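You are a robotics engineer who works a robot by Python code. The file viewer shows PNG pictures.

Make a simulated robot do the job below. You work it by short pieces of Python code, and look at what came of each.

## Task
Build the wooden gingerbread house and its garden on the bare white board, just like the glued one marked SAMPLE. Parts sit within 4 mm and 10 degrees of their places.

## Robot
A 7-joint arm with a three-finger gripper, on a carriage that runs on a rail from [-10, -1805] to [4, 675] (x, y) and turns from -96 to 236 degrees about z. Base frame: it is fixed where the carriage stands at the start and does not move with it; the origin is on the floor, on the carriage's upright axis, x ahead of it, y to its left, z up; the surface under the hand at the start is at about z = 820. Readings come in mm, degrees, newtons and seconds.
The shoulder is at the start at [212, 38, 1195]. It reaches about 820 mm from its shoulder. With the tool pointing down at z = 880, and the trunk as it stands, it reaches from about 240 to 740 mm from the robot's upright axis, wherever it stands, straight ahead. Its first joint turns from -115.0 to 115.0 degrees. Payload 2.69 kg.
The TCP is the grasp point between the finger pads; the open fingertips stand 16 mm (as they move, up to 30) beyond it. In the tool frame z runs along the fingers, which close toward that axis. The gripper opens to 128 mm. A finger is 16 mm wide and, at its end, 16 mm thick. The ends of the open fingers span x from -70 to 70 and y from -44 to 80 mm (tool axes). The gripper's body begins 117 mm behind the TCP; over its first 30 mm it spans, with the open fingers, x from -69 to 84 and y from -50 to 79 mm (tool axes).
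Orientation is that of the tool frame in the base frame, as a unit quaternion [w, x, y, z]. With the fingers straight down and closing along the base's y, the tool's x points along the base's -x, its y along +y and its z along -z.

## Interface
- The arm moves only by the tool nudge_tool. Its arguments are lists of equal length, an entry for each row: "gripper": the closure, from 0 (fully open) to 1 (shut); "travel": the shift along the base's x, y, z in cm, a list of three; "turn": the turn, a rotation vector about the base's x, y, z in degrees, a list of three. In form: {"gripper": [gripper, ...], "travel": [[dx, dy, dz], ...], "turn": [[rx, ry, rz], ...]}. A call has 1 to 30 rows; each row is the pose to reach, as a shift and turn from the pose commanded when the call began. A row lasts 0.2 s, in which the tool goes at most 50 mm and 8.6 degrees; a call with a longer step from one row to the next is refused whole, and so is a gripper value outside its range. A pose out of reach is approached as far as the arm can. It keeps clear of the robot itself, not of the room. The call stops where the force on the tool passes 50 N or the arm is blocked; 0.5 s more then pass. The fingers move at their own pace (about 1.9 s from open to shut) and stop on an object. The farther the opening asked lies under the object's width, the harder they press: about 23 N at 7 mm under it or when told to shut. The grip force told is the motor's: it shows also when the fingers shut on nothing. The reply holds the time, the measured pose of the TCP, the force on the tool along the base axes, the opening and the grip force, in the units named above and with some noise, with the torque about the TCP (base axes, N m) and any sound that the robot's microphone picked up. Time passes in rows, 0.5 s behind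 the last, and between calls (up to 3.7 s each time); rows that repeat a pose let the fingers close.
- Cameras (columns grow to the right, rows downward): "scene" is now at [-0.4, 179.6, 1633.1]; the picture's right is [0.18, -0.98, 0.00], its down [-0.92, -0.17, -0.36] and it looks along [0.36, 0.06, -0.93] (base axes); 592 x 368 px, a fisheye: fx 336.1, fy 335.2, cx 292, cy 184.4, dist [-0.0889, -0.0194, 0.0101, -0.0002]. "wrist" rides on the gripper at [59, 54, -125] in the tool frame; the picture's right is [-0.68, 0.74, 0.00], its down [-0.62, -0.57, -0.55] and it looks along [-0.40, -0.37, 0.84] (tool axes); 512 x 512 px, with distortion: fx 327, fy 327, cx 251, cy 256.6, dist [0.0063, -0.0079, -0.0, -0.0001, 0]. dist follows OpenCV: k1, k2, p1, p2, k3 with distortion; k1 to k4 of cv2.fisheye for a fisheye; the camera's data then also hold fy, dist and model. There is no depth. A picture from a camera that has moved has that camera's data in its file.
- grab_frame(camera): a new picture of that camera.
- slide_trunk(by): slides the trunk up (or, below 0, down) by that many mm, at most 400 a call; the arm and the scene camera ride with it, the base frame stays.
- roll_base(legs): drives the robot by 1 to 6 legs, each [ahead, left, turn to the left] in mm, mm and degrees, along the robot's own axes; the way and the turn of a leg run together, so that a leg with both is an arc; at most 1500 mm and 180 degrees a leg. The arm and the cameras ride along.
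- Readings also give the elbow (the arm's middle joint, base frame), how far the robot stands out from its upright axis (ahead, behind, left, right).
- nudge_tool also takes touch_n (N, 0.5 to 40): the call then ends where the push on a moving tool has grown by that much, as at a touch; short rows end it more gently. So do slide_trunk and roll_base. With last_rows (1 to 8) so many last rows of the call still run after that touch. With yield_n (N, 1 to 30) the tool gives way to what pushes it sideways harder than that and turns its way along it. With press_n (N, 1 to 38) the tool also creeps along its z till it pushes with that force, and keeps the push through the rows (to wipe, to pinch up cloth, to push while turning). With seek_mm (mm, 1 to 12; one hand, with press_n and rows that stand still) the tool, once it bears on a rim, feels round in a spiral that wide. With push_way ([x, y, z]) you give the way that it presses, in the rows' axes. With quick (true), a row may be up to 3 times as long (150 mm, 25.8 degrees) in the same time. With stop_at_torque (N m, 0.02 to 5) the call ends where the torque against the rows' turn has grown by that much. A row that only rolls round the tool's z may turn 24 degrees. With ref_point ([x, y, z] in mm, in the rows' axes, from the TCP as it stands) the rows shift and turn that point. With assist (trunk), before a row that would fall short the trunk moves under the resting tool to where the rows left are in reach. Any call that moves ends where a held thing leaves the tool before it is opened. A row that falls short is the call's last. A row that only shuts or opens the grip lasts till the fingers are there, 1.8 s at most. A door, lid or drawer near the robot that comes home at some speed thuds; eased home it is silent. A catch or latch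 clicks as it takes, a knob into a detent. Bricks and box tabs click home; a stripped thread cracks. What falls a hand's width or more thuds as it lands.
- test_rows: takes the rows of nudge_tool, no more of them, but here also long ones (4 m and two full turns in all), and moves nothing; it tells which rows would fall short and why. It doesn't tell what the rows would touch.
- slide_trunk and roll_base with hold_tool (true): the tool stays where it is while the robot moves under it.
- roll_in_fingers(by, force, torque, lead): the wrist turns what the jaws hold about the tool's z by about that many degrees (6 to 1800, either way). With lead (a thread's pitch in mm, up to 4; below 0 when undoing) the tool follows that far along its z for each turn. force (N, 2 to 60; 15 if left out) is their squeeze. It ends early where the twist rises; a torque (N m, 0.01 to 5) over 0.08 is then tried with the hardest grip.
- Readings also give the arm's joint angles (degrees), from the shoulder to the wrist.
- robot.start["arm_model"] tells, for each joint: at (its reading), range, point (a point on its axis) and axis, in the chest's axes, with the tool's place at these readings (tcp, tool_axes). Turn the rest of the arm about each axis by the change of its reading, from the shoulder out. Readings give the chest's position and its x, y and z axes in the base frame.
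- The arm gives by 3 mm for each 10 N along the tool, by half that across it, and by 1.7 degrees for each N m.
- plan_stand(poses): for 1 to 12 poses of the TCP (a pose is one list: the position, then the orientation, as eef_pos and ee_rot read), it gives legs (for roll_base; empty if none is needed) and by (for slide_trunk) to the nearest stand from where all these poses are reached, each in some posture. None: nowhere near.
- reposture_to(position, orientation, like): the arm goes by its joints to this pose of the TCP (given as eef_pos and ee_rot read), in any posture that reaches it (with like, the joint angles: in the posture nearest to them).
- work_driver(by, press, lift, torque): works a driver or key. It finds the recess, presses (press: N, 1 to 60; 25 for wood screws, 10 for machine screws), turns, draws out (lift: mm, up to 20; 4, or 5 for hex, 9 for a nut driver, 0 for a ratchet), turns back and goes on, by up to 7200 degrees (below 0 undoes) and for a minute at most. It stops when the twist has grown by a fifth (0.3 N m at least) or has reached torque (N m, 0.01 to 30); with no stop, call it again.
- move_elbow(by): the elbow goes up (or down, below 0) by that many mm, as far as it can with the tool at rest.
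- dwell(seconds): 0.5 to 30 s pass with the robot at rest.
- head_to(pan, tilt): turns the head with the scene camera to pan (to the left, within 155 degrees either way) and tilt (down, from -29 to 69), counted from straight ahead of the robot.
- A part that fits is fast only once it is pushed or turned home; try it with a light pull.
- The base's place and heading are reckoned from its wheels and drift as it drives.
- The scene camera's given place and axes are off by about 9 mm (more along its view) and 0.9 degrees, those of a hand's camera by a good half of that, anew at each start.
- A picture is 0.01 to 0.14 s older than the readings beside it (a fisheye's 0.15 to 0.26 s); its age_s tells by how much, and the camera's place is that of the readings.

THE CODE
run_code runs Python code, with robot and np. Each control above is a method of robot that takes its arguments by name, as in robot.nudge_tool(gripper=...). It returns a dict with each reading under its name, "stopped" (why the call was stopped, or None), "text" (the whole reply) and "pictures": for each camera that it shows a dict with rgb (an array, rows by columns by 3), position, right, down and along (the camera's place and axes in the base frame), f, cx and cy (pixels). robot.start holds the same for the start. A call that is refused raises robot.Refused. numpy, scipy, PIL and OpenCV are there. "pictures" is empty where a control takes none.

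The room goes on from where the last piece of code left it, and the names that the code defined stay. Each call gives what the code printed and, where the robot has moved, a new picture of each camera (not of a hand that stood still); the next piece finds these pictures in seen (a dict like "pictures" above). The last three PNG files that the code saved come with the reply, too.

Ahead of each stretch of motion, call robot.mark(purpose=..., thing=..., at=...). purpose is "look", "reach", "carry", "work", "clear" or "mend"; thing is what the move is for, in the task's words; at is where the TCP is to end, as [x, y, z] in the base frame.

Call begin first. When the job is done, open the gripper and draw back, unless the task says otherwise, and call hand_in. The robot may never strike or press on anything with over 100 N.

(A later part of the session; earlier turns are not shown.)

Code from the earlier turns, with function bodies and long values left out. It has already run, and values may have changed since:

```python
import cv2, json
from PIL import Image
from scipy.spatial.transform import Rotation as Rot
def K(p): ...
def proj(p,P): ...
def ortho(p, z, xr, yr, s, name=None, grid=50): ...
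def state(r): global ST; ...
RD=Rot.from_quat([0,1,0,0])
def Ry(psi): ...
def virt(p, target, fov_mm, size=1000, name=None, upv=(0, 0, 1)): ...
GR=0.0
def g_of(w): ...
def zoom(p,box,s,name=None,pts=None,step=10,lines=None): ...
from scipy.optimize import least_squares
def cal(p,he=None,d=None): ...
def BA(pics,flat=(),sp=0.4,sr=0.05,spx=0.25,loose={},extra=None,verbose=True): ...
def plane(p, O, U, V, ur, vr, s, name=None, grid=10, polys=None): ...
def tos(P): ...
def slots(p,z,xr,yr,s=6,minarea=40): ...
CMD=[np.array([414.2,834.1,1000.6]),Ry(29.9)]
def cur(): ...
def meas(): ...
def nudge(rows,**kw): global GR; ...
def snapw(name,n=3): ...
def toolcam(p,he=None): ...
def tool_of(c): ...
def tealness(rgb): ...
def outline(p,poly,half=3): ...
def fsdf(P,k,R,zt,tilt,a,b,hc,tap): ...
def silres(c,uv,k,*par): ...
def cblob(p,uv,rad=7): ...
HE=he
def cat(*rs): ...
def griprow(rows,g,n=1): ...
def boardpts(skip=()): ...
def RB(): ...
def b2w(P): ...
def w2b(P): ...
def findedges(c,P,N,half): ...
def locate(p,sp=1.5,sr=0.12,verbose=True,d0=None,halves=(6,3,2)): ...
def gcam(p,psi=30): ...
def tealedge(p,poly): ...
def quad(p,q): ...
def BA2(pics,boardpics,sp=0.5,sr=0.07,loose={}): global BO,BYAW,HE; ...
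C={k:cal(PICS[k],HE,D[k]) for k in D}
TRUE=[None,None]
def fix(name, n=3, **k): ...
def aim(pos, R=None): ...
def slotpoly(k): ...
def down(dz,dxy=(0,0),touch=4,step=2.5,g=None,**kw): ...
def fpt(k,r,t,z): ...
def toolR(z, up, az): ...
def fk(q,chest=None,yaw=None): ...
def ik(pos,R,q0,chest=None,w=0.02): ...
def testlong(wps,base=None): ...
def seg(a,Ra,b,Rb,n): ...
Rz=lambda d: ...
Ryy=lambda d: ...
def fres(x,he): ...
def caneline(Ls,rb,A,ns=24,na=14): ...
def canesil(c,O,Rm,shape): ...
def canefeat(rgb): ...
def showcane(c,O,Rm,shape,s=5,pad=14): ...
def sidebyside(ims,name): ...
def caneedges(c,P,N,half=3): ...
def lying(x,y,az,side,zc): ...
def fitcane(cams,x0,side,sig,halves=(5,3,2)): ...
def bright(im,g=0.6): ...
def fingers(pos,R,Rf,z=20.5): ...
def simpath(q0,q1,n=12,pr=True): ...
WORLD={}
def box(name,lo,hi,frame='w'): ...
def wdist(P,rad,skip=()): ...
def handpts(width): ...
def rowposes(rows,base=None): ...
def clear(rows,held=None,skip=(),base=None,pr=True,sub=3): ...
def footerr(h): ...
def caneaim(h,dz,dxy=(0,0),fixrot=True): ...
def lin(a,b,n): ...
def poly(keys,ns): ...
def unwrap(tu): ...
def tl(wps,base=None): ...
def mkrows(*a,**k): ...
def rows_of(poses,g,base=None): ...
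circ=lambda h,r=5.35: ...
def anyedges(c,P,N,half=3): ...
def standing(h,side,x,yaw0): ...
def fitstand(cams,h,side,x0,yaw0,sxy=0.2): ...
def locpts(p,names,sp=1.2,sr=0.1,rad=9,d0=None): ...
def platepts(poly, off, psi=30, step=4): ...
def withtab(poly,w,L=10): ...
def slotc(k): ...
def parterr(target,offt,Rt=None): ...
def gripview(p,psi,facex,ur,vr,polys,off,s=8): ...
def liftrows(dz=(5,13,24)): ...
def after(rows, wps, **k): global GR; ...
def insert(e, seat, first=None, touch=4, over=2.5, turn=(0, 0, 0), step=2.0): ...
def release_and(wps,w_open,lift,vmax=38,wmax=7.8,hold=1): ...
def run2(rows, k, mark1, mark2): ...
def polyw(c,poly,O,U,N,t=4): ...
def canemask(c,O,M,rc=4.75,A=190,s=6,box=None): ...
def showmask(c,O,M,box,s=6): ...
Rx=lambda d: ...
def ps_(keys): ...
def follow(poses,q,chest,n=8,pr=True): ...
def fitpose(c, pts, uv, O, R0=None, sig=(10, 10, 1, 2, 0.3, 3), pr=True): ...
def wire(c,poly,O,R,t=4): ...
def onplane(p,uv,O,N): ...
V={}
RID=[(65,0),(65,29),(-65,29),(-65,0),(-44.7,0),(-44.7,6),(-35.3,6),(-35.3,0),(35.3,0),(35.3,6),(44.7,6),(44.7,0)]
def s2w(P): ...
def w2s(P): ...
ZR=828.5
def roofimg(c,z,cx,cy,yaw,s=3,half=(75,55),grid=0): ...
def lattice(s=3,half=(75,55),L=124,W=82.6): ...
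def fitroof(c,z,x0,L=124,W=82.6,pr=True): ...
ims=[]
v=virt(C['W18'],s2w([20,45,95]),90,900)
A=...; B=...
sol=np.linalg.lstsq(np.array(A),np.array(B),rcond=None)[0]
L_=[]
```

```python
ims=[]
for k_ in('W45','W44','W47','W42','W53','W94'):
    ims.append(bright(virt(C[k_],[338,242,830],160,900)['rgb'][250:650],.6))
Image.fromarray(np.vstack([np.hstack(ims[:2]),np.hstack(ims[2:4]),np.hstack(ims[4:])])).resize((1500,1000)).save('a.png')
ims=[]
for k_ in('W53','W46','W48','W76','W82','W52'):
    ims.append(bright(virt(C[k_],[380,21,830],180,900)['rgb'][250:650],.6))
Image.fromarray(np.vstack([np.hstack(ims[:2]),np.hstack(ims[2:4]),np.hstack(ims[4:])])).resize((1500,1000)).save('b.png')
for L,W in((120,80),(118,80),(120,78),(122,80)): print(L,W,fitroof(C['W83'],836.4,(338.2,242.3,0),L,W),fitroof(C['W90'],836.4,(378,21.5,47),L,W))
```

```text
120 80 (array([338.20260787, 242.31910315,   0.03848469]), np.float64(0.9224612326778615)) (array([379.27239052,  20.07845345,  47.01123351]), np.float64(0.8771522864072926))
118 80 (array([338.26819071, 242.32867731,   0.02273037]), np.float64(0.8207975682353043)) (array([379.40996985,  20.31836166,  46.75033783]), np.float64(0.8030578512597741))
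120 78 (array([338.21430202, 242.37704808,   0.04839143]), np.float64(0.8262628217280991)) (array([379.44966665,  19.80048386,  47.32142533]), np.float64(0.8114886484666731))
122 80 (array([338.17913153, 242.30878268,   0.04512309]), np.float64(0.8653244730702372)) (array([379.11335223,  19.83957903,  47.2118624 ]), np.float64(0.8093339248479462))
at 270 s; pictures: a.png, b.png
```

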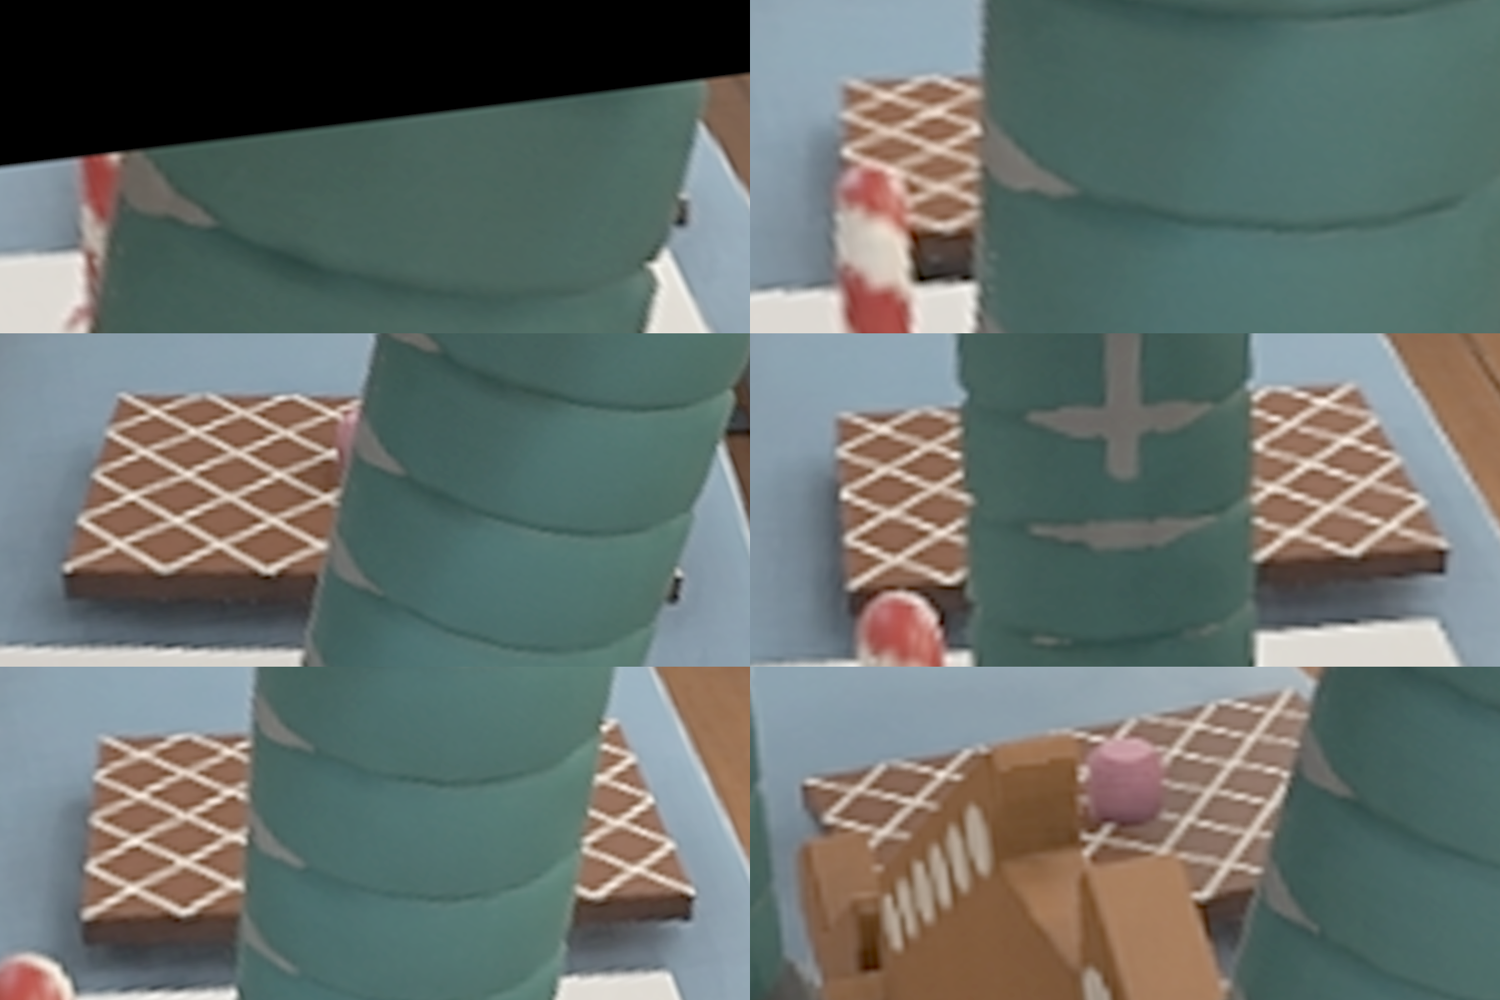

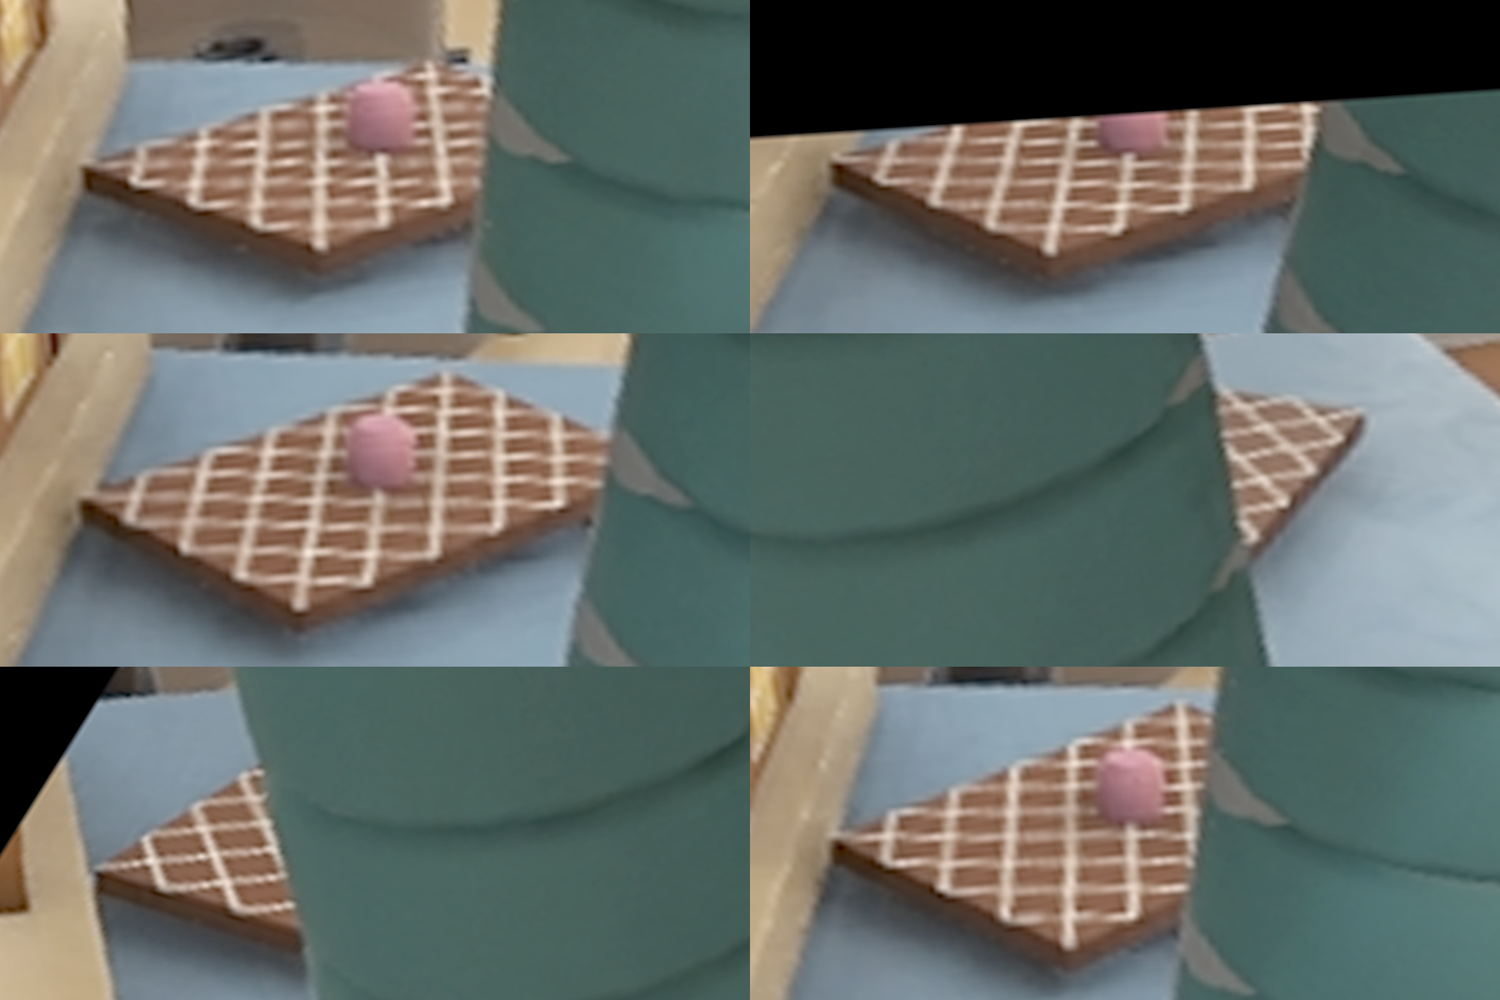

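```python
s40,c40=np.sin(np.radians(40)),np.cos(np.radians(40))
def roofpose(sg,du=0,ds=0,dn=0):
    # top-face centre (board coords) and axes; sg=+1 left, -1 right
    up=np.array([0,-sg*c40,s40]); n=np.array([0,sg*s40,c40])
    return np.array([55+du,sg*75.5,74.5])+(40+ds)*up+(6+dn)*n,up,n
def roofwire(sg,**k):
    o,up,n=roofpose(sg,**k); q=[o+a*np.array([60,0,0])+b*40*up for a,b in((-1,-1),(1,-1),(1,1),(-1,1),(-1,-1))]
    return [np.array(q),np.array(q)-6*n]
GABE=[(75.5,0),(75.5,59),(88,70),(88,79),(83,82),(75.5,74.5),(60.2,87),(60.2,42),(50.8,42),(50.8,95),(11,128.5),(9.5,127),(9.5,119)]; GABE=GABE+[(-u,h) for u,h in GABE[::-1]]
def housewire(zr=113):
    L=[]
    for u in(11,19,91,99): L.append(np.array([[u,v,h] for v,h in GABE+[GABE[0]]]))
    for v in(-9,9): L.append(np.array([[55+a,v,zr+h] for a,h in RID+[RID[0]]]))
    return L
for k_,nm in(('W2','a.png'),('W18','b.png')):
    zoom(V[k_],(0,200,1100,1100),1,nm,step=50,lines=[proj(V[k_],s2w(l)) for l in housewire()[::2]+housewire()[5:]+roofwire(1)[:1]+roofwire(-1)[:1]])
```

```text
at 270 s; pictures: a.png, b.png
```

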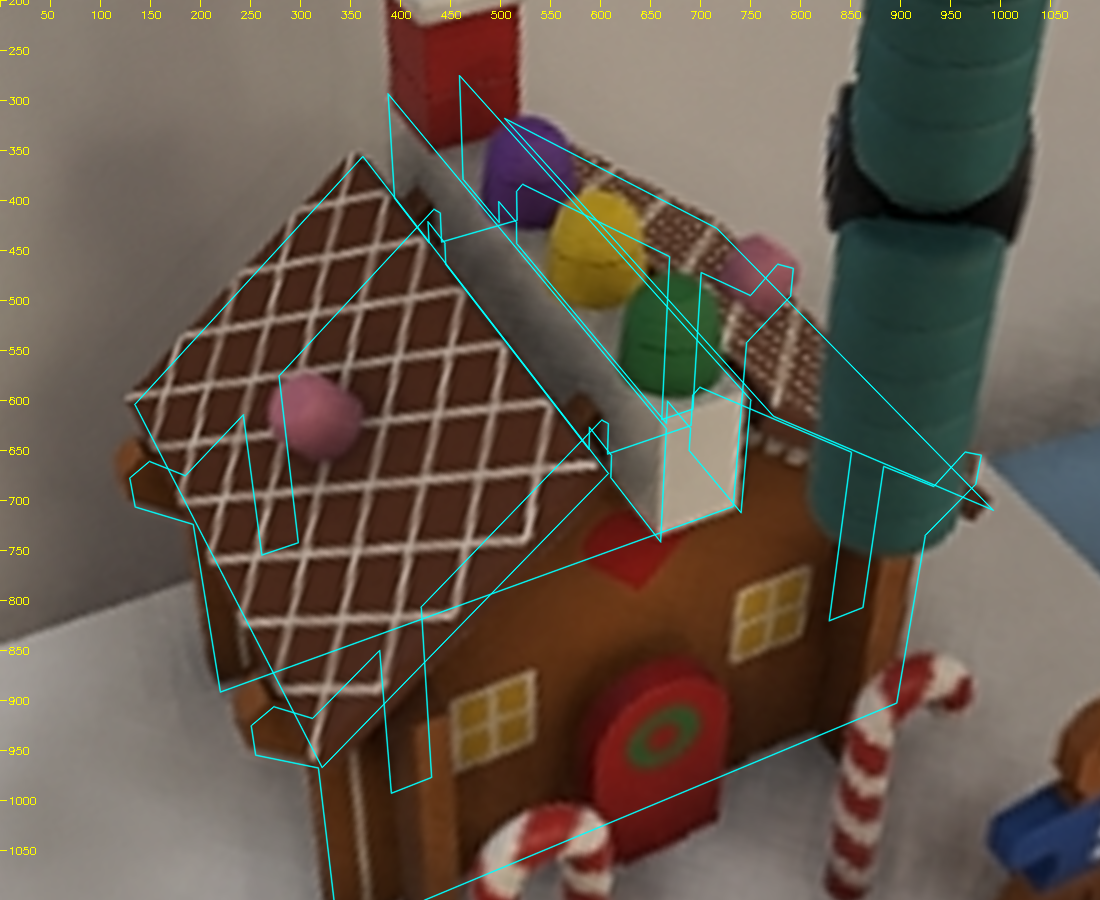

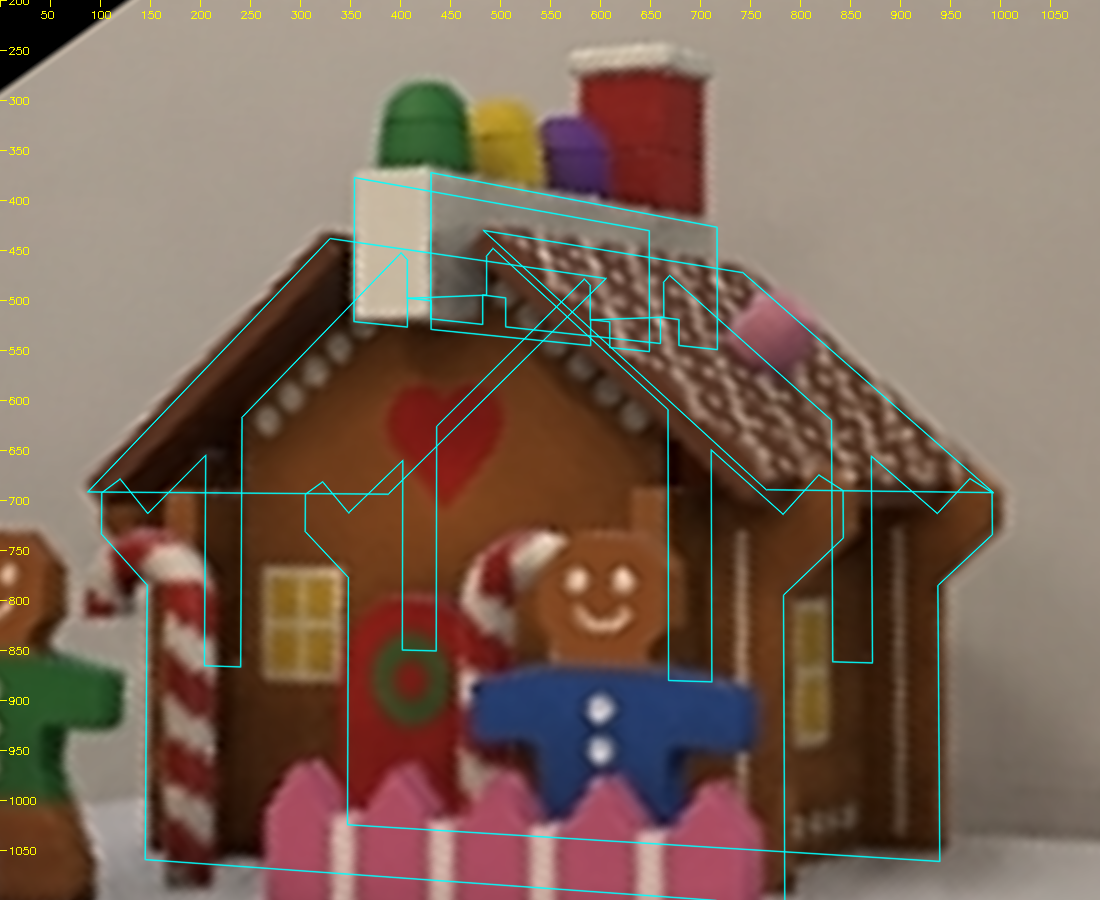

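```python
WORLD.pop('ridge'); box('ridgeP',[-10,-9,113],[120,9,143],'b'); box('pegs',[-1,-4,143],[104,4,154],'b')
for g_,u0 in(('gF',11),('gB',91)):
    WORLD.pop(g_+'t'); WORLD.pop(g_+'m')
    for i_,v_ in enumerate((60,50,40,30,20)): box(g_+'s%d'%i_,[u0,-v_,70],[u0+8,v_,74.5+(75.5-v_+5)*0.839],'b')
CMD[0]=np.array([479.6,473.8,986.4])
R1=Ry(-60); g1=np.array([337.6,242.4,836.4+28.2])
rows,k=release_and([([430,360,1015],R1,g_of(40)),(g1+[0,0,45],R1,g_of(36))],42,48)
clear(rows); print(robot.test_rows(**rows)['text'])
def roofTCP(sg,R,knob=28.2,**k):
    o,up,n=roofpose(sg,**k); return b2w(o+n*knob)
RR1=RB()*Rx(40)*Ry(-60); RL1=RB()*Rx(-40)*Ry(-60); RL2=RB()*Rx(-40)*Ry(30)
path=[([479.6,473.8,1034],R1),([430,360,1015],R1),(g1+[0,0,45],R1),(g1,R1),(g1+[0,0,60],R1),([420,300,1000],Rx(20)*R1),(roofTCP(-1,RR1,dn=30),RR1),(roofTCP(-1,RR1),RR1),(roofTCP(-1,RR1,dn=50),RR1),([420,150,980],Rx(15)*Ry(-35)),([379,20,910],Ry(-13)),([379,20,865],Ry(-13)),([379,20,950],Ry(-13)),([477,400,1090],Rx(-15)*Ry(-50)),(roofTCP(1,RL1,dn=70),RL1),(roofTCP(1,RL1),RL1)]
print(tl(path))
o=follow([(str(i),p_) for i,p_ in enumerate(path)],np.array(ST['joint angles'],float),ST['chest position'])
```

```text
clearance [(0.8, 'gBs4', 'finger1'), (0.9, 'gBs4', 'finger1'), (2.9, 'ridgeP', 'finger1'), (4.8, 'ridgeP', 'finger1'), (10.6, 'pegs', 'finger1'), (8.1, 'pegs', 'finger1'), (6.8, 'pegs', 'finger1'), 28, 51, 47, 45, 50, 61, 67, 59, 59]
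every row is in reach
every row is in reach
   0 [-42.  20.  20. 116. -14.  51.  68.] 0.0 elbow [ 305.  406. 1457.]
   1 [-33.  27.  10. 139.  -9.  36.  56.] 0.0 elbow [ 280.  347. 1476.]
   2 [-51.  88.  33. 147.  -2.   0.  24.] 0.0 elbow [ 309.  264. 1423.]
   3 [-54.  91.  44. 144.   2.  -9.  25.] 0.0 elbow [ 336.  244. 1380.]
   4 [-51.  88.  29. 147.  -1.   5.  21.] 0.0 elbow [ 296.  274. 1435.]
   5 [-44.  76.  23. 127.  12.  50.  -7.] 0.0 elbow [ 299.  283. 1450.]
   6 [-42.  69.  38. 117.  27.  64. -21.] 0.0 elbow [ 362.  262. 1403.]
   7 [-45.  70.  42. 117.  32.  60. -22.] 0.0 elbow [ 373.  271. 1389.]
   8 [-40.  69.  36. 117.  23.  68. -20.] 0.0 elbow [ 355.  258. 1412.]
   9 [-29.  77.  31. 116.   0.  53. -39.] 0.0 elbow [ 318.  195. 1427.]
   10 [-25.  85.  42. 113.  -7.  28. -54.] 0.0 elbow [ 315.  131. 1388.]
   11 [-26.  85.  50. 111.  -5.  21. -52.] 0.0 elbow [ 326.  112. 1356.]
   12 [-24.  84.  36. 114.  -9.  35. -56.] 0.0 elbow [ 304.  149. 1413.]
   13 [-69.  57.  23.  98. -37.  74.  49.] 0.0 elbow [ 263.  430. 1450.]
   14 [-63.  16.  64.  48. -68. 121.  69.] 0.0 elbow [ 322.  594. 1293.]
   15 [-72.  31.  64.  63. -60.  99.  82.] 0.0 elbow [ 321.  581. 1295.]
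at 270 s; pictures: scene, wrist
```

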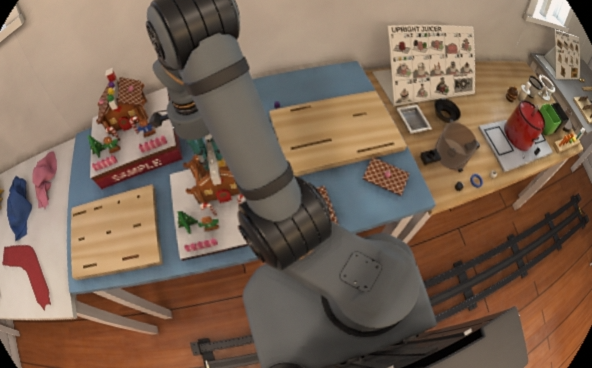

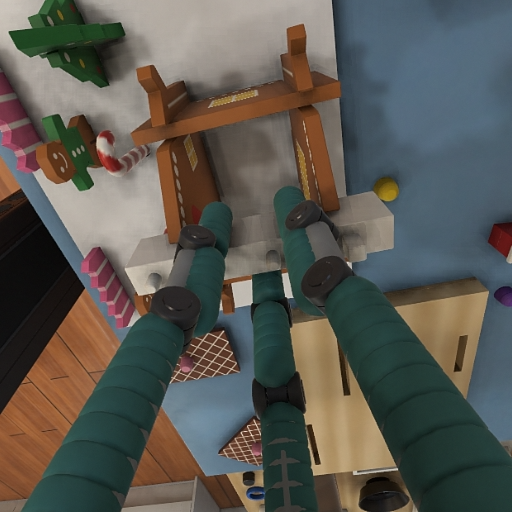

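```python
rows,k=release_and([([440,380,1030],R1,g_of(37)),(g1+[0,0,45],R1,g_of(36))],37,54)
cl=clear(rows); t=robot.test_rows(**rows)['text']; print(t); assert t.startswith('every') and min(o[0] for o in cl)>1
r=run2(rows,k,dict(purpose='clear',thing='ridge',at=[479.6,473.8,1040]),dict(purpose='reach',thing='right roof panel',at=g1.round(1).tolist()))
p=snapw('W100'); c=cal(p,HE); C['W100']=c; TRUE[0],TRUE[1]=tool_of(c)
x,sc=fitroof(c,836.4,(337.6,242.4,0),120,80); print(x,sc,TRUE[0],(TRUE[1]*RD.inv()).as_rotvec(degrees=True))
Image.fromarray(roofimg(c,836.4,x[0],x[1],x[2],6,grid=10)).save('a.png')
```

```text
clearance [(1.7, 'ridgeP', 'finger2'), (1.7, 'ridgeP', 'finger2'), (1.7, 'ridgeP', 'finger2'), (5.5, 'ridgeP', 'finger2'), (12.5, 'pegs', 'finger2'), 15, (14.5, 'pegs', 'finger1'), 33, 57, 47, 45, 49, 60, 66, 59, 59]
every row is in reach
t 272.0 pos [478.8, 474.7, 1039.4] rotvec vs down [  0.    0.1 -60.4] F [0.6, -0.1, -0.2] T [0.0, 0.0, 0.0] w 36.3 gf 0.0 J [-41.2, 19.5, 19.6, 115.3, -13.7, 52.6, 67.4] STOP: None
    ["joints allow a turn about the tool's z of: [110.0, -260.0]"]
    meas-plan [-0.8  0.9 -1. ] [ 0.1  0.1 -0.1]
t 274.7 pos [339.4, 240.4, 907.4] rotvec vs down [  0.1   0.1 -59.8] F [-0.3, 0.3, -0.6] T [0.01, -0.03, -0.02] w 36.3 gf 0.1 J [-48.6, 85.6, 33.1, 147.9, -1.8, -1.1, 24.6] STOP: None
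    ["joints allow a turn about the tool's z of: [310.0, -350.0]"]
    meas-plan [ 1.8 -2.  -2.2] [0.2 0.  0.2]
W100 cam in tool (meas, cmd) [  59.6   54.1 -125. ] [  56.8   54.4 -123. ]
[338.7502256  241.43942717   0.00278818] 0.8180543242920836 [338.46902302 240.65439897 907.19573081] [  0.02727069   0.18413471 -59.87181695]
at 275 s; pictures: scene, wrist, a.png
```

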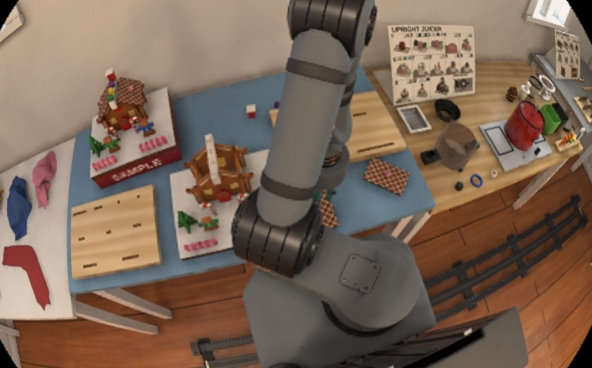

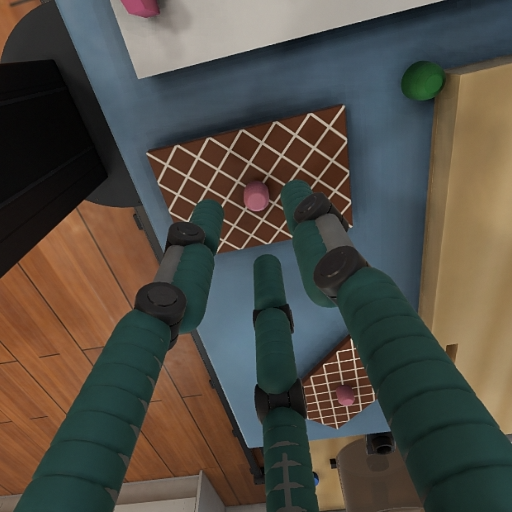

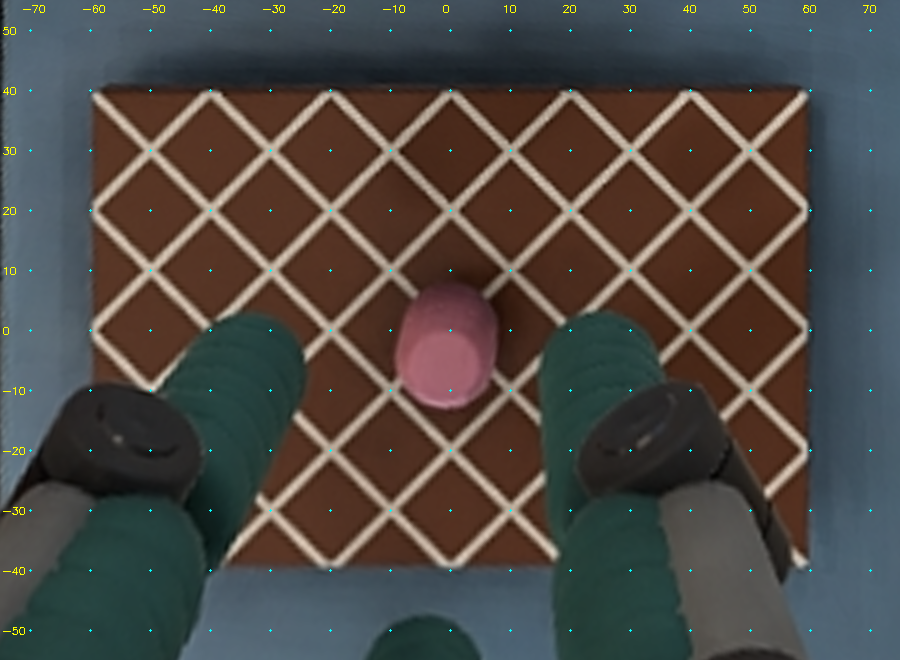

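```python
def roofpnp(c,O,R,pr=True,it=3,rad=4.0):
    O=np.array(O,float); s=5
    cr=[(a,b) for a in range(-50,51,10) for b in range(-30,31,10) if (a+b)%20==0 and a*a+b*b>15**2]
    h=int(6*s); yy,xx=np.mgrid[-h:h+1,-h:h+1]/s; T=np.exp(-np.minimum(np.abs(xx+yy),np.abs(xx-yy))**2/2/2/0.9**2).astype(np.float32)
    for k in range(it):
        im=plane(c,O,R.apply([1,0,0]),R.apply([0,1,0]),(-70,70),(-50,50),s,None,grid=0).astype(np.float32); g=im.min(2)
        P=[];UV=[]
        for a,b in cr:
            x,y=int((a+70)*s),int((50-b)*s); m=int(rad*s) if k==0 else int(2*s)
            sub=g[y-h-m:y+h+m+1,x-h-m:x+h+m+1]; rr=cv2.matchTemplate(sub,T,cv2.TM_CCOEFF_NORMED); _,mx,_,(i,j)=cv2.minMaxLoc(rr)
            if mx<.8 or i in(0,2*m) or j in(0,2*m): continue
            di=.5*(rr[j,i-1]-rr[j,i+1])/(rr[j,i-1]-2*mx+rr[j,i+1]); dj=.5*(rr[j-1,i]-rr[j+1,i])/(rr[j-1,i]-2*mx+rr[j+1,i])
            P.append([a,b,0]); UV.append(proj(c,O+R.apply([a+(i+di-m)/s,b-(j+dj-m)/s,0]))[0])
        P=np.array(P,float);UV=np.array(UV)
        f=lambda x:O+x[:3]+(Rot.from_rotvec(x[3:],degrees=True)*R).apply(P)
        sl=least_squares(lambda x:np.r_[((proj(c,f(x))-UV)/.15).ravel(),x/[10,10,10,3,3,3]],np.zeros(6),loss='soft_l1')
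        res=np.linalg.norm(proj(c,f(sl.x))-UV,axis=1); O=O+sl.x[:3]; R=Rot.from_rotvec(sl.x[3:],degrees=True)*R
    if pr: print('roof n',len(P),'res',np.median(res).round(2),'O',O.round(2),'rot',R.as_rotvec(degrees=True).round(2))
    return O,R
Or,Rr_=roofpnp(c,[338.75,241.4,836.4],Rot.identity())
g1=Or+[0,0,28.3]; pc,Rk=aim(g1,Ry(-60)); print(pc-CMD[0])
```

```text
roof n 23 res 0.1 O [338.74 241.3  836.03] rot [-0.03  0.22 -0.04]
[  0.27547163   0.64506201 -42.86456505]
at 275 s; pictures: none, as the robot has not moved
```

```python
rows=mkrows([(pc+[0,0,25],Rk,g_of(34)),(pc+[0,0,-0.5],Rk,g_of(31))],14,7)
rows=griprow(rows,rows['gripper'][-1],1)
robot.mark(purpose='reach',thing='right roof panel',at=g1.round(1).tolist())
r=nudge(rows,touch_n=3)
p=snapw('W101'); c=cal(p,HE); C['W101']=c; TRUE[0],TRUE[1]=tool_of(c)
Or,Rr_=roofpnp(c,Or,Rr_); print('TCP-roof',TRUE[0]-Or,(TRUE[1]*Ry(-60).inv()*Rr_.inv()).as_rotvec(degrees=True))
zoom(c,(120,120,400,360),3.5,'a.png',step=20)
```

```text
t 277.3 pos [337.1, 242.0, 865.6] rotvec vs down [  0.2   0.  -60.3] F [-0.4, 0.2, 0.1] T [-0.03, -0.05, 0.0] w 31.5 gf 0.0 J [-51.6, 88.5, 43.8, 145.1, 1.7, -10.4, 26.2] STOP: None
    ["joints allow a turn about the tool's z of: [310.0, -190.0]"]
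    meas-plan [-0.8 -1.  -0.6] [ 0.3  0.  -0.1]
W101 cam in tool (meas, cmd) [  60.    55.1 -126. ] [  58.8   53.7 -125.8]
roof n 14 res 0.14 O [338.2  241.45 835.85] rot [-0.11  0.18 -0.03]
TCP-roof [-1.11848511  1.32767536 30.68643208] [ 0.13508885 -0.26881138 -0.20194861]
at 277 s; pictures: scene, wrist, a.png
```

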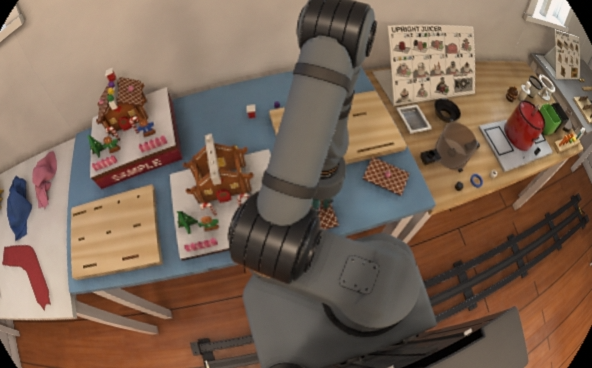

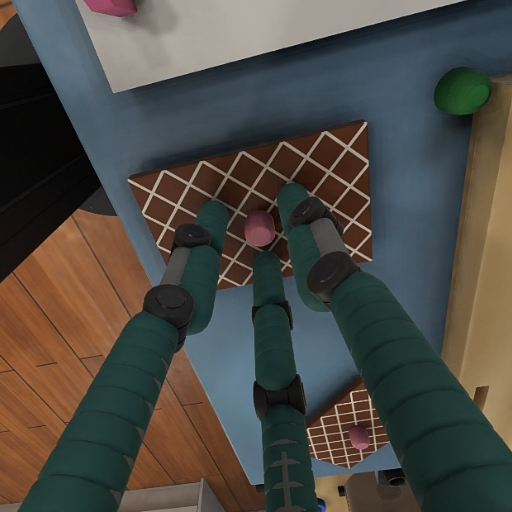

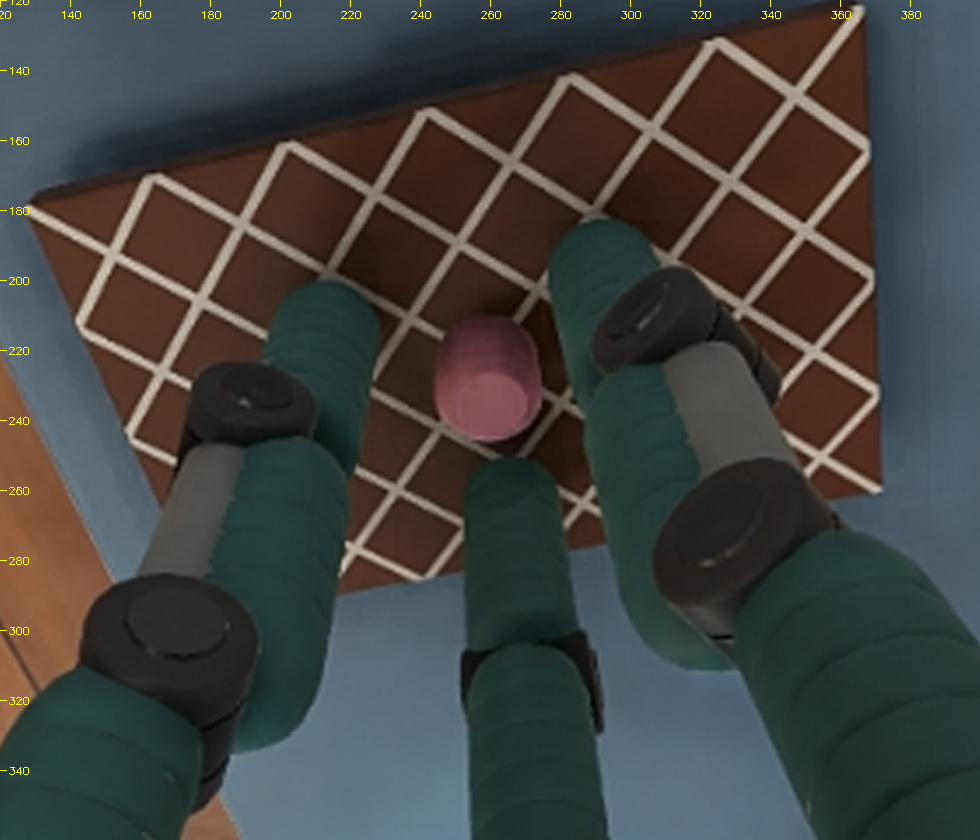

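```python
rows=dict(gripper=[g_of(27),g_of(25)],travel=[[0.11,-0.13,-0.2],[0.11,-0.13,-0.28]],turn=[[0,0.2,0.2]]*2)
rows=griprow(rows,1.0,2)
r=nudge(rows)
p=snapw('W102'); c=cal(p,HE); C['W102']=c; TRUE[0],TRUE[1]=tool_of(c)
Or,Rr_=roofpnp(c,Or,Rr_); print('TCP-roof',TRUE[0]-Or,(TRUE[1]*Ry(-60).inv()*Rr_.inv()).as_rotvec(degrees=True))
zoom(c,(120,120,400,360),3.5,'a.png',step=20)
```

```text
t 278.9 pos [339.2, 240.8, 864.8] rotvec vs down [  0.1   0.  -59.7] F [-0.3, 0.5, -0.3] T [0.0, -0.01, -0.03] w 15.7 gf 23.2 J [-52.6, 89.4, 44.6, 143.7, 1.4, -9.6, 25.7] STOP: None
    ['mean force: [0.1, 0.56, -0.03]', "joints allow a turn about the tool's z of: [310.0, -190.0]"]
    meas-plan [ 0.2 -0.9  1.4] [ 0.2 -0.1  0.2]
W102 cam in tool (meas, cmd) [  61.5   55.1 -125.4] [  60.5   54.2 -127.1]
roof n 21 res 0.12 O [338.96 243.47 837.1 ] rot [-0.19  0.06 -0.09]
TCP-roof [-0.13301066 -0.13487668 27.75893739] [ 0.31803107 -0.24833639  0.39156069]
at 279 s; pictures: scene, wrist, a.png
```

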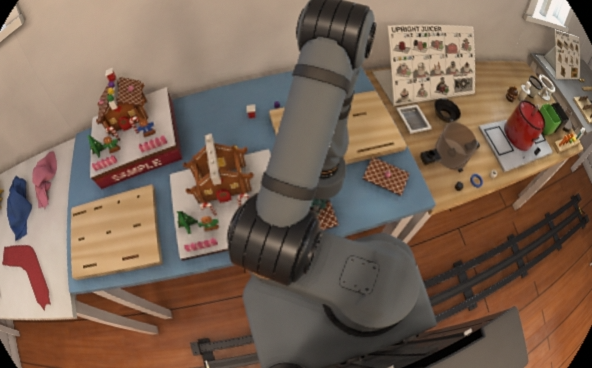

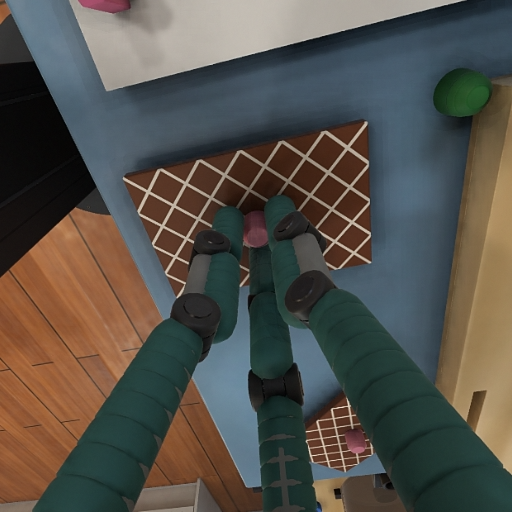

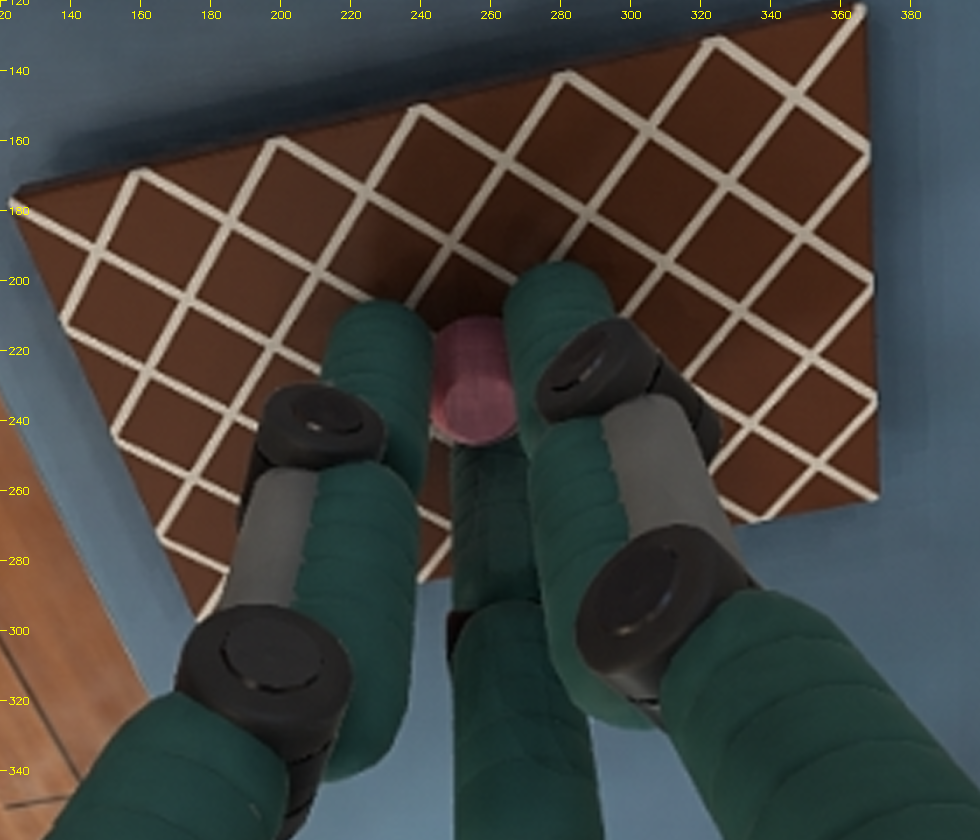

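```python
relO=TRUE[1].inv().apply(Or-TRUE[0]); relR=TRUE[1].inv()*Rr_
def roofheld(relO,relR):
    P=[[a,b,-3] for a in np.linspace(-57,57,20) for b in np.linspace(-37,37,14)]+[[a,b,-11] for a in np.linspace(-32,32,9) for b in np.linspace(-28,28,8)]
    return relO+relR.apply(P),np.full(len(P),3.)
def roofgoal(sg,**k):
    o,up,n=roofpose(sg,**k); return b2w(o),RB()*Rx(-40*sg)
def tcpfor(O,R): Rt=R*relR.inv(); return O-Rt.apply(relO),Rt
held=roofheld(relO,relR)
hp,hR=tcpfor(*roofgoal(-1,ds=1.5,dn=15)); hp2,_=tcpfor(*roofgoal(-1,ds=1.5,dn=45)); print(hp,hp2)
rows=after(liftrows((4,14,30)),[([350,250,940],Rx(5)*R1,1),([420,305,1000],Rx(28)*R1,1),(hp2+[-8,0,0],hR,1),(hp,hR,1)],vmax=30,wmax=6.5)
rows=griprow(rows,1,1)
cl=clear(rows,held); t=robot.test_rows(**rows)['text']; print(t)
```

```text
[476.84264946 393.14308263 980.28528092] [ 476.72668265  373.85980304 1003.26661422]
clearance [(0.1, 'table', 'held'), (6.1, 'table', 'held'), 18, 33, 48, 58, 57, 54, 53, 49, 38, 25, (10.9, 'gFe', 'held'), (2.2, 'gFe', 'held'), (2.2, 'gFe', 'held')]
every row is in reach
at 279 s; pictures: scene, wrist
```

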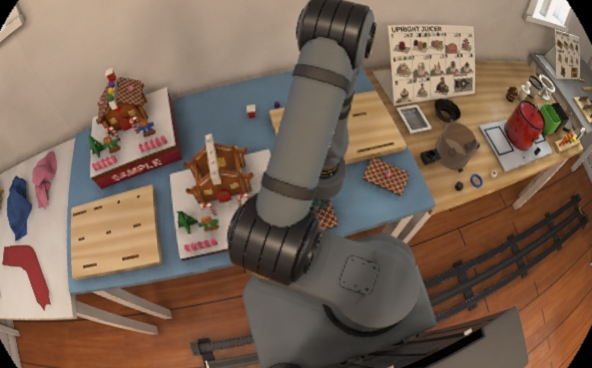

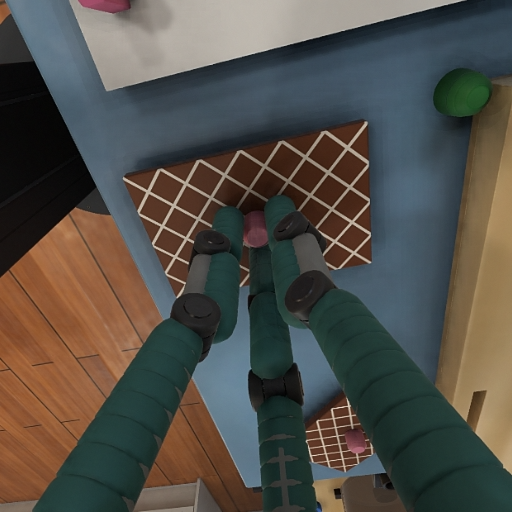

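```python
hp,hR=tcpfor(*roofgoal(-1,ds=1.5,dn=17))
rows=after(liftrows((4,14,30)),[([362,252,940],Rx(2)*R1,1),([425,305,1000],Rx(26)*R1,1),(hp2+[-8,0,0],hR,1),(hp,hR,1)],vmax=30,wmax=6.5)
rows=griprow(rows,1,1)
robot.mark(purpose='carry',thing='right roof panel',at=tcpfor(*roofgoal(-1))[0].round(1).tolist())
r=nudge(rows)
c=fix('W103',sp=2,sr=0.2)
def rooferr(c,sg):
    O,R=roofpnp(c,TRUE[0]+TRUE[1].apply(relO),TRUE[1]*relR); G,RG=roofgoal(sg); o,up,n=roofpose(sg)
    d=RB().inv().apply(O-G); e=np.array([d[0],d@up,d@n]); tw=(RG.inv()*R).as_rotvec(degrees=True)
    print('roof err (along, up-slope, normal)',e.round(2),'turn (roof axes)',tw.round(2)); return O,R,e,tw
O_,R_,e,tw=rooferr(c,-1)
zoom(c,(0,0,512,400),2.4,'a.png',lines=[proj(c,b2w(l)) for l in housewire(113.5)],step=50)
```

```text
t 282.4 pos [475.7, 390.1, 982.1] rotvec vs down [ 36.8  20.7 -57.3] F [0.9, -0.4, 0.2] T [0.02, 0.01, 0.01] w 15.7 gf 22.8 J [-50.7, 78.2, 42.4, 111.4, 25.5, 66.3, -20.9] STOP: None
    ["joints allow a turn about the tool's z of: [190.0, -150.0]"]
    meas-plan [-1.1 -1.8  0.3] [ 0.1 -0.1  0.2]
W103 cam in tool (meas, cmd) [  59.    54.8 -123.2] [  58.4   53.1 -124.6]
locate: n 58 mad 0.07 d [ 0.26  1.62  0.67  0.04 -0.02 -0.02  0.01] tool [476.18 393.1  981.23] [ 36.79  20.68 -57.28]
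roof n 21 res 0.12 O [476.36 411.08 960.03] rot [40.25 -0.1  -0.08]
roof err (along, up-slope, normal) [-0.75  2.   15.71] turn (roof axes) [0.25 0.1  0.22]
at 282 s; pictures: scene, wrist, a.png
```

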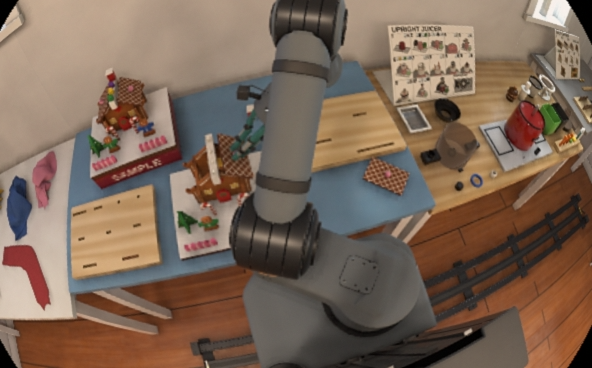

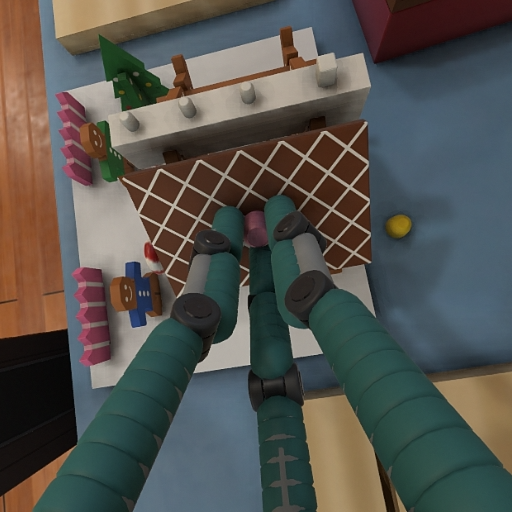

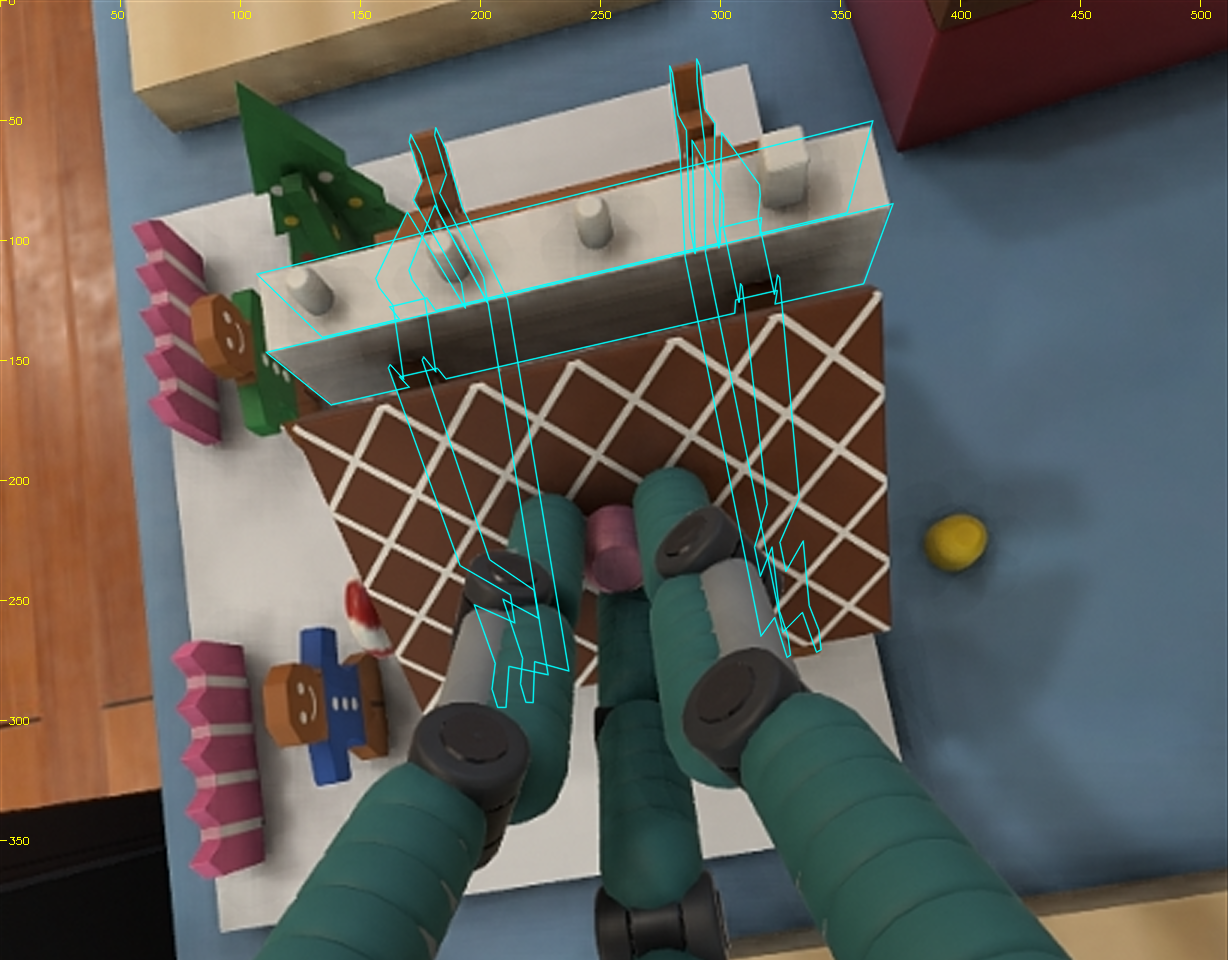

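```python
def roofrows(sg,steps,turn=(0,0,0)):
    o,up,n=roofpose(sg); tw=roofgoal(sg)[1].apply(turn)
    return dict(gripper=[GR]*len(steps),travel=[(RB().apply(np.array([a,0,0])+s*up+d*n)/10).tolist() for a,s,d in steps],turn=[tw.tolist()]*len(steps))
rows=roofrows(-1,[(0.6,-0.3,-d) for d in(2.5,5,7,9,11,13,14.5,16,17.5,19)],-tw*0.8)
r=nudge(rows,touch_n=3)
c=fix('W104',sp=2,sr=0.2); O_,R_,e,tw=rooferr(c,-1)
```

```text
t 284.8 pos [477.8, 400.2, 969.7] rotvec vs down [ 37.   20.6 -57.8] F [-0.5, -0.9, -0.1] T [0.0, -0.02, 0.02] w 15.7 gf 22.8 J [-52.1, 78.3, 44.2, 111.5, 28.3, 64.1, -21.1] STOP: stopped in row 10: the force on the tool changed by as much as was asked; the commanded pose now lies on the row's line, as far along as the tool got
    ["joints allow a turn about the tool's z of: [200.0, -160.0]", "stopped in row 10: the force on the tool changed by as much as was asked; the commanded pose now lies on the row's line, as far along as the tool got"]
    meas-plan [ 0.3 -3.6  2.6] [ 0.3 -0.1 -0.2]
W104 cam in tool (meas, cmd) [  60.5   54.  -123.2] [  60.1   53.4 -123.7]
locate: n 57 mad 0.08 d [ 0.82  0.28  1.23 -0.02 -0.13 -0.05  0.05] tool [477.37 402.55 969.99] [ 36.91  20.56 -57.78]
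roof n 21 res 0.12 O [477.73 420.49 948.82] rot [39.81 -0.02 -0.39]
roof err (along, up-slope, normal) [0.57 1.99 1.07] turn (roof axes) [-0.19  0.07 -0.09]
at 285 s; pictures: scene, wrist
```

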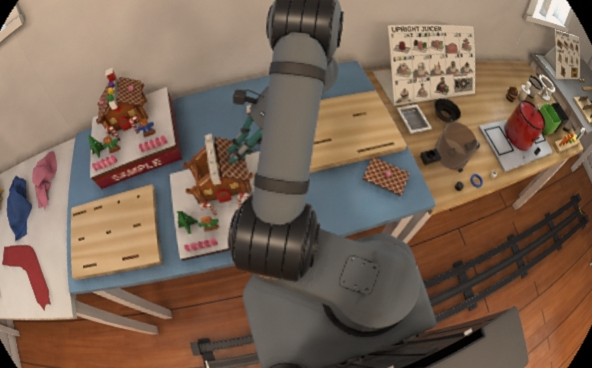

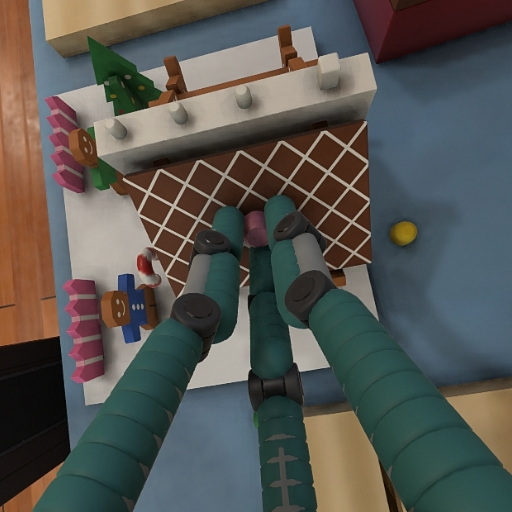

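```python
rows=roofrows(-1,[(-0.4,-1.0,-0.3),(-0.4,-2.0,-0.3),(-0.4,-3.0,-0.3),(-0.4,-3.6,-0.3)])
r=nudge(rows,touch_n=2.5)
c=fix('W105',sp=2,sr=0.2); O_,R_,e,tw=rooferr(c,-1)
zoom(c,(80,20,420,340),3,'a.png',step=50)
```

```text
t 285.8 pos [477.8, 400.1, 969.4] rotvec vs down [ 37.   20.6 -57.8] F [0.0, 0.0, 0.2] T [-0.05, -0.05, 0.0] w 15.7 gf 22.5 J [-52.0, 78.3, 44.2, 111.5, 28.3, 64.0, -21.1] STOP: stopped in row 2: the force on the tool changed by as much as was asked; the commanded pose now lies on the row's line, as far along as the tool got
    ["joints allow a turn about the tool's z of: [200.0, -160.0]", "stopped in row 2: the force on the tool changed by as much as was asked; the commanded pose now lies on the row's line, as far along as the tool got"]
    meas-plan [0.4 2.5 2.2] [ 0.3 -0.1 -0.2]
W105 cam in tool (meas, cmd) [  60.5   54.  -123.2] [  60.1   53.4 -123.7]
locate: n 59 mad 0.06 d [ 1.02  0.06  1.04  0.02 -0.11 -0.02  0.09] tool [477.51 402.3  969.53] [ 36.92  20.6  -57.75]
roof n 21 res 0.12 O [477.86 420.24 948.35] rot [39.81  0.02 -0.35]
roof err (along, up-slope, normal) [0.69 1.51 0.87] turn (roof axes) [-0.19  0.12 -0.06]
at 286 s; pictures: scene, wrist, a.png
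```

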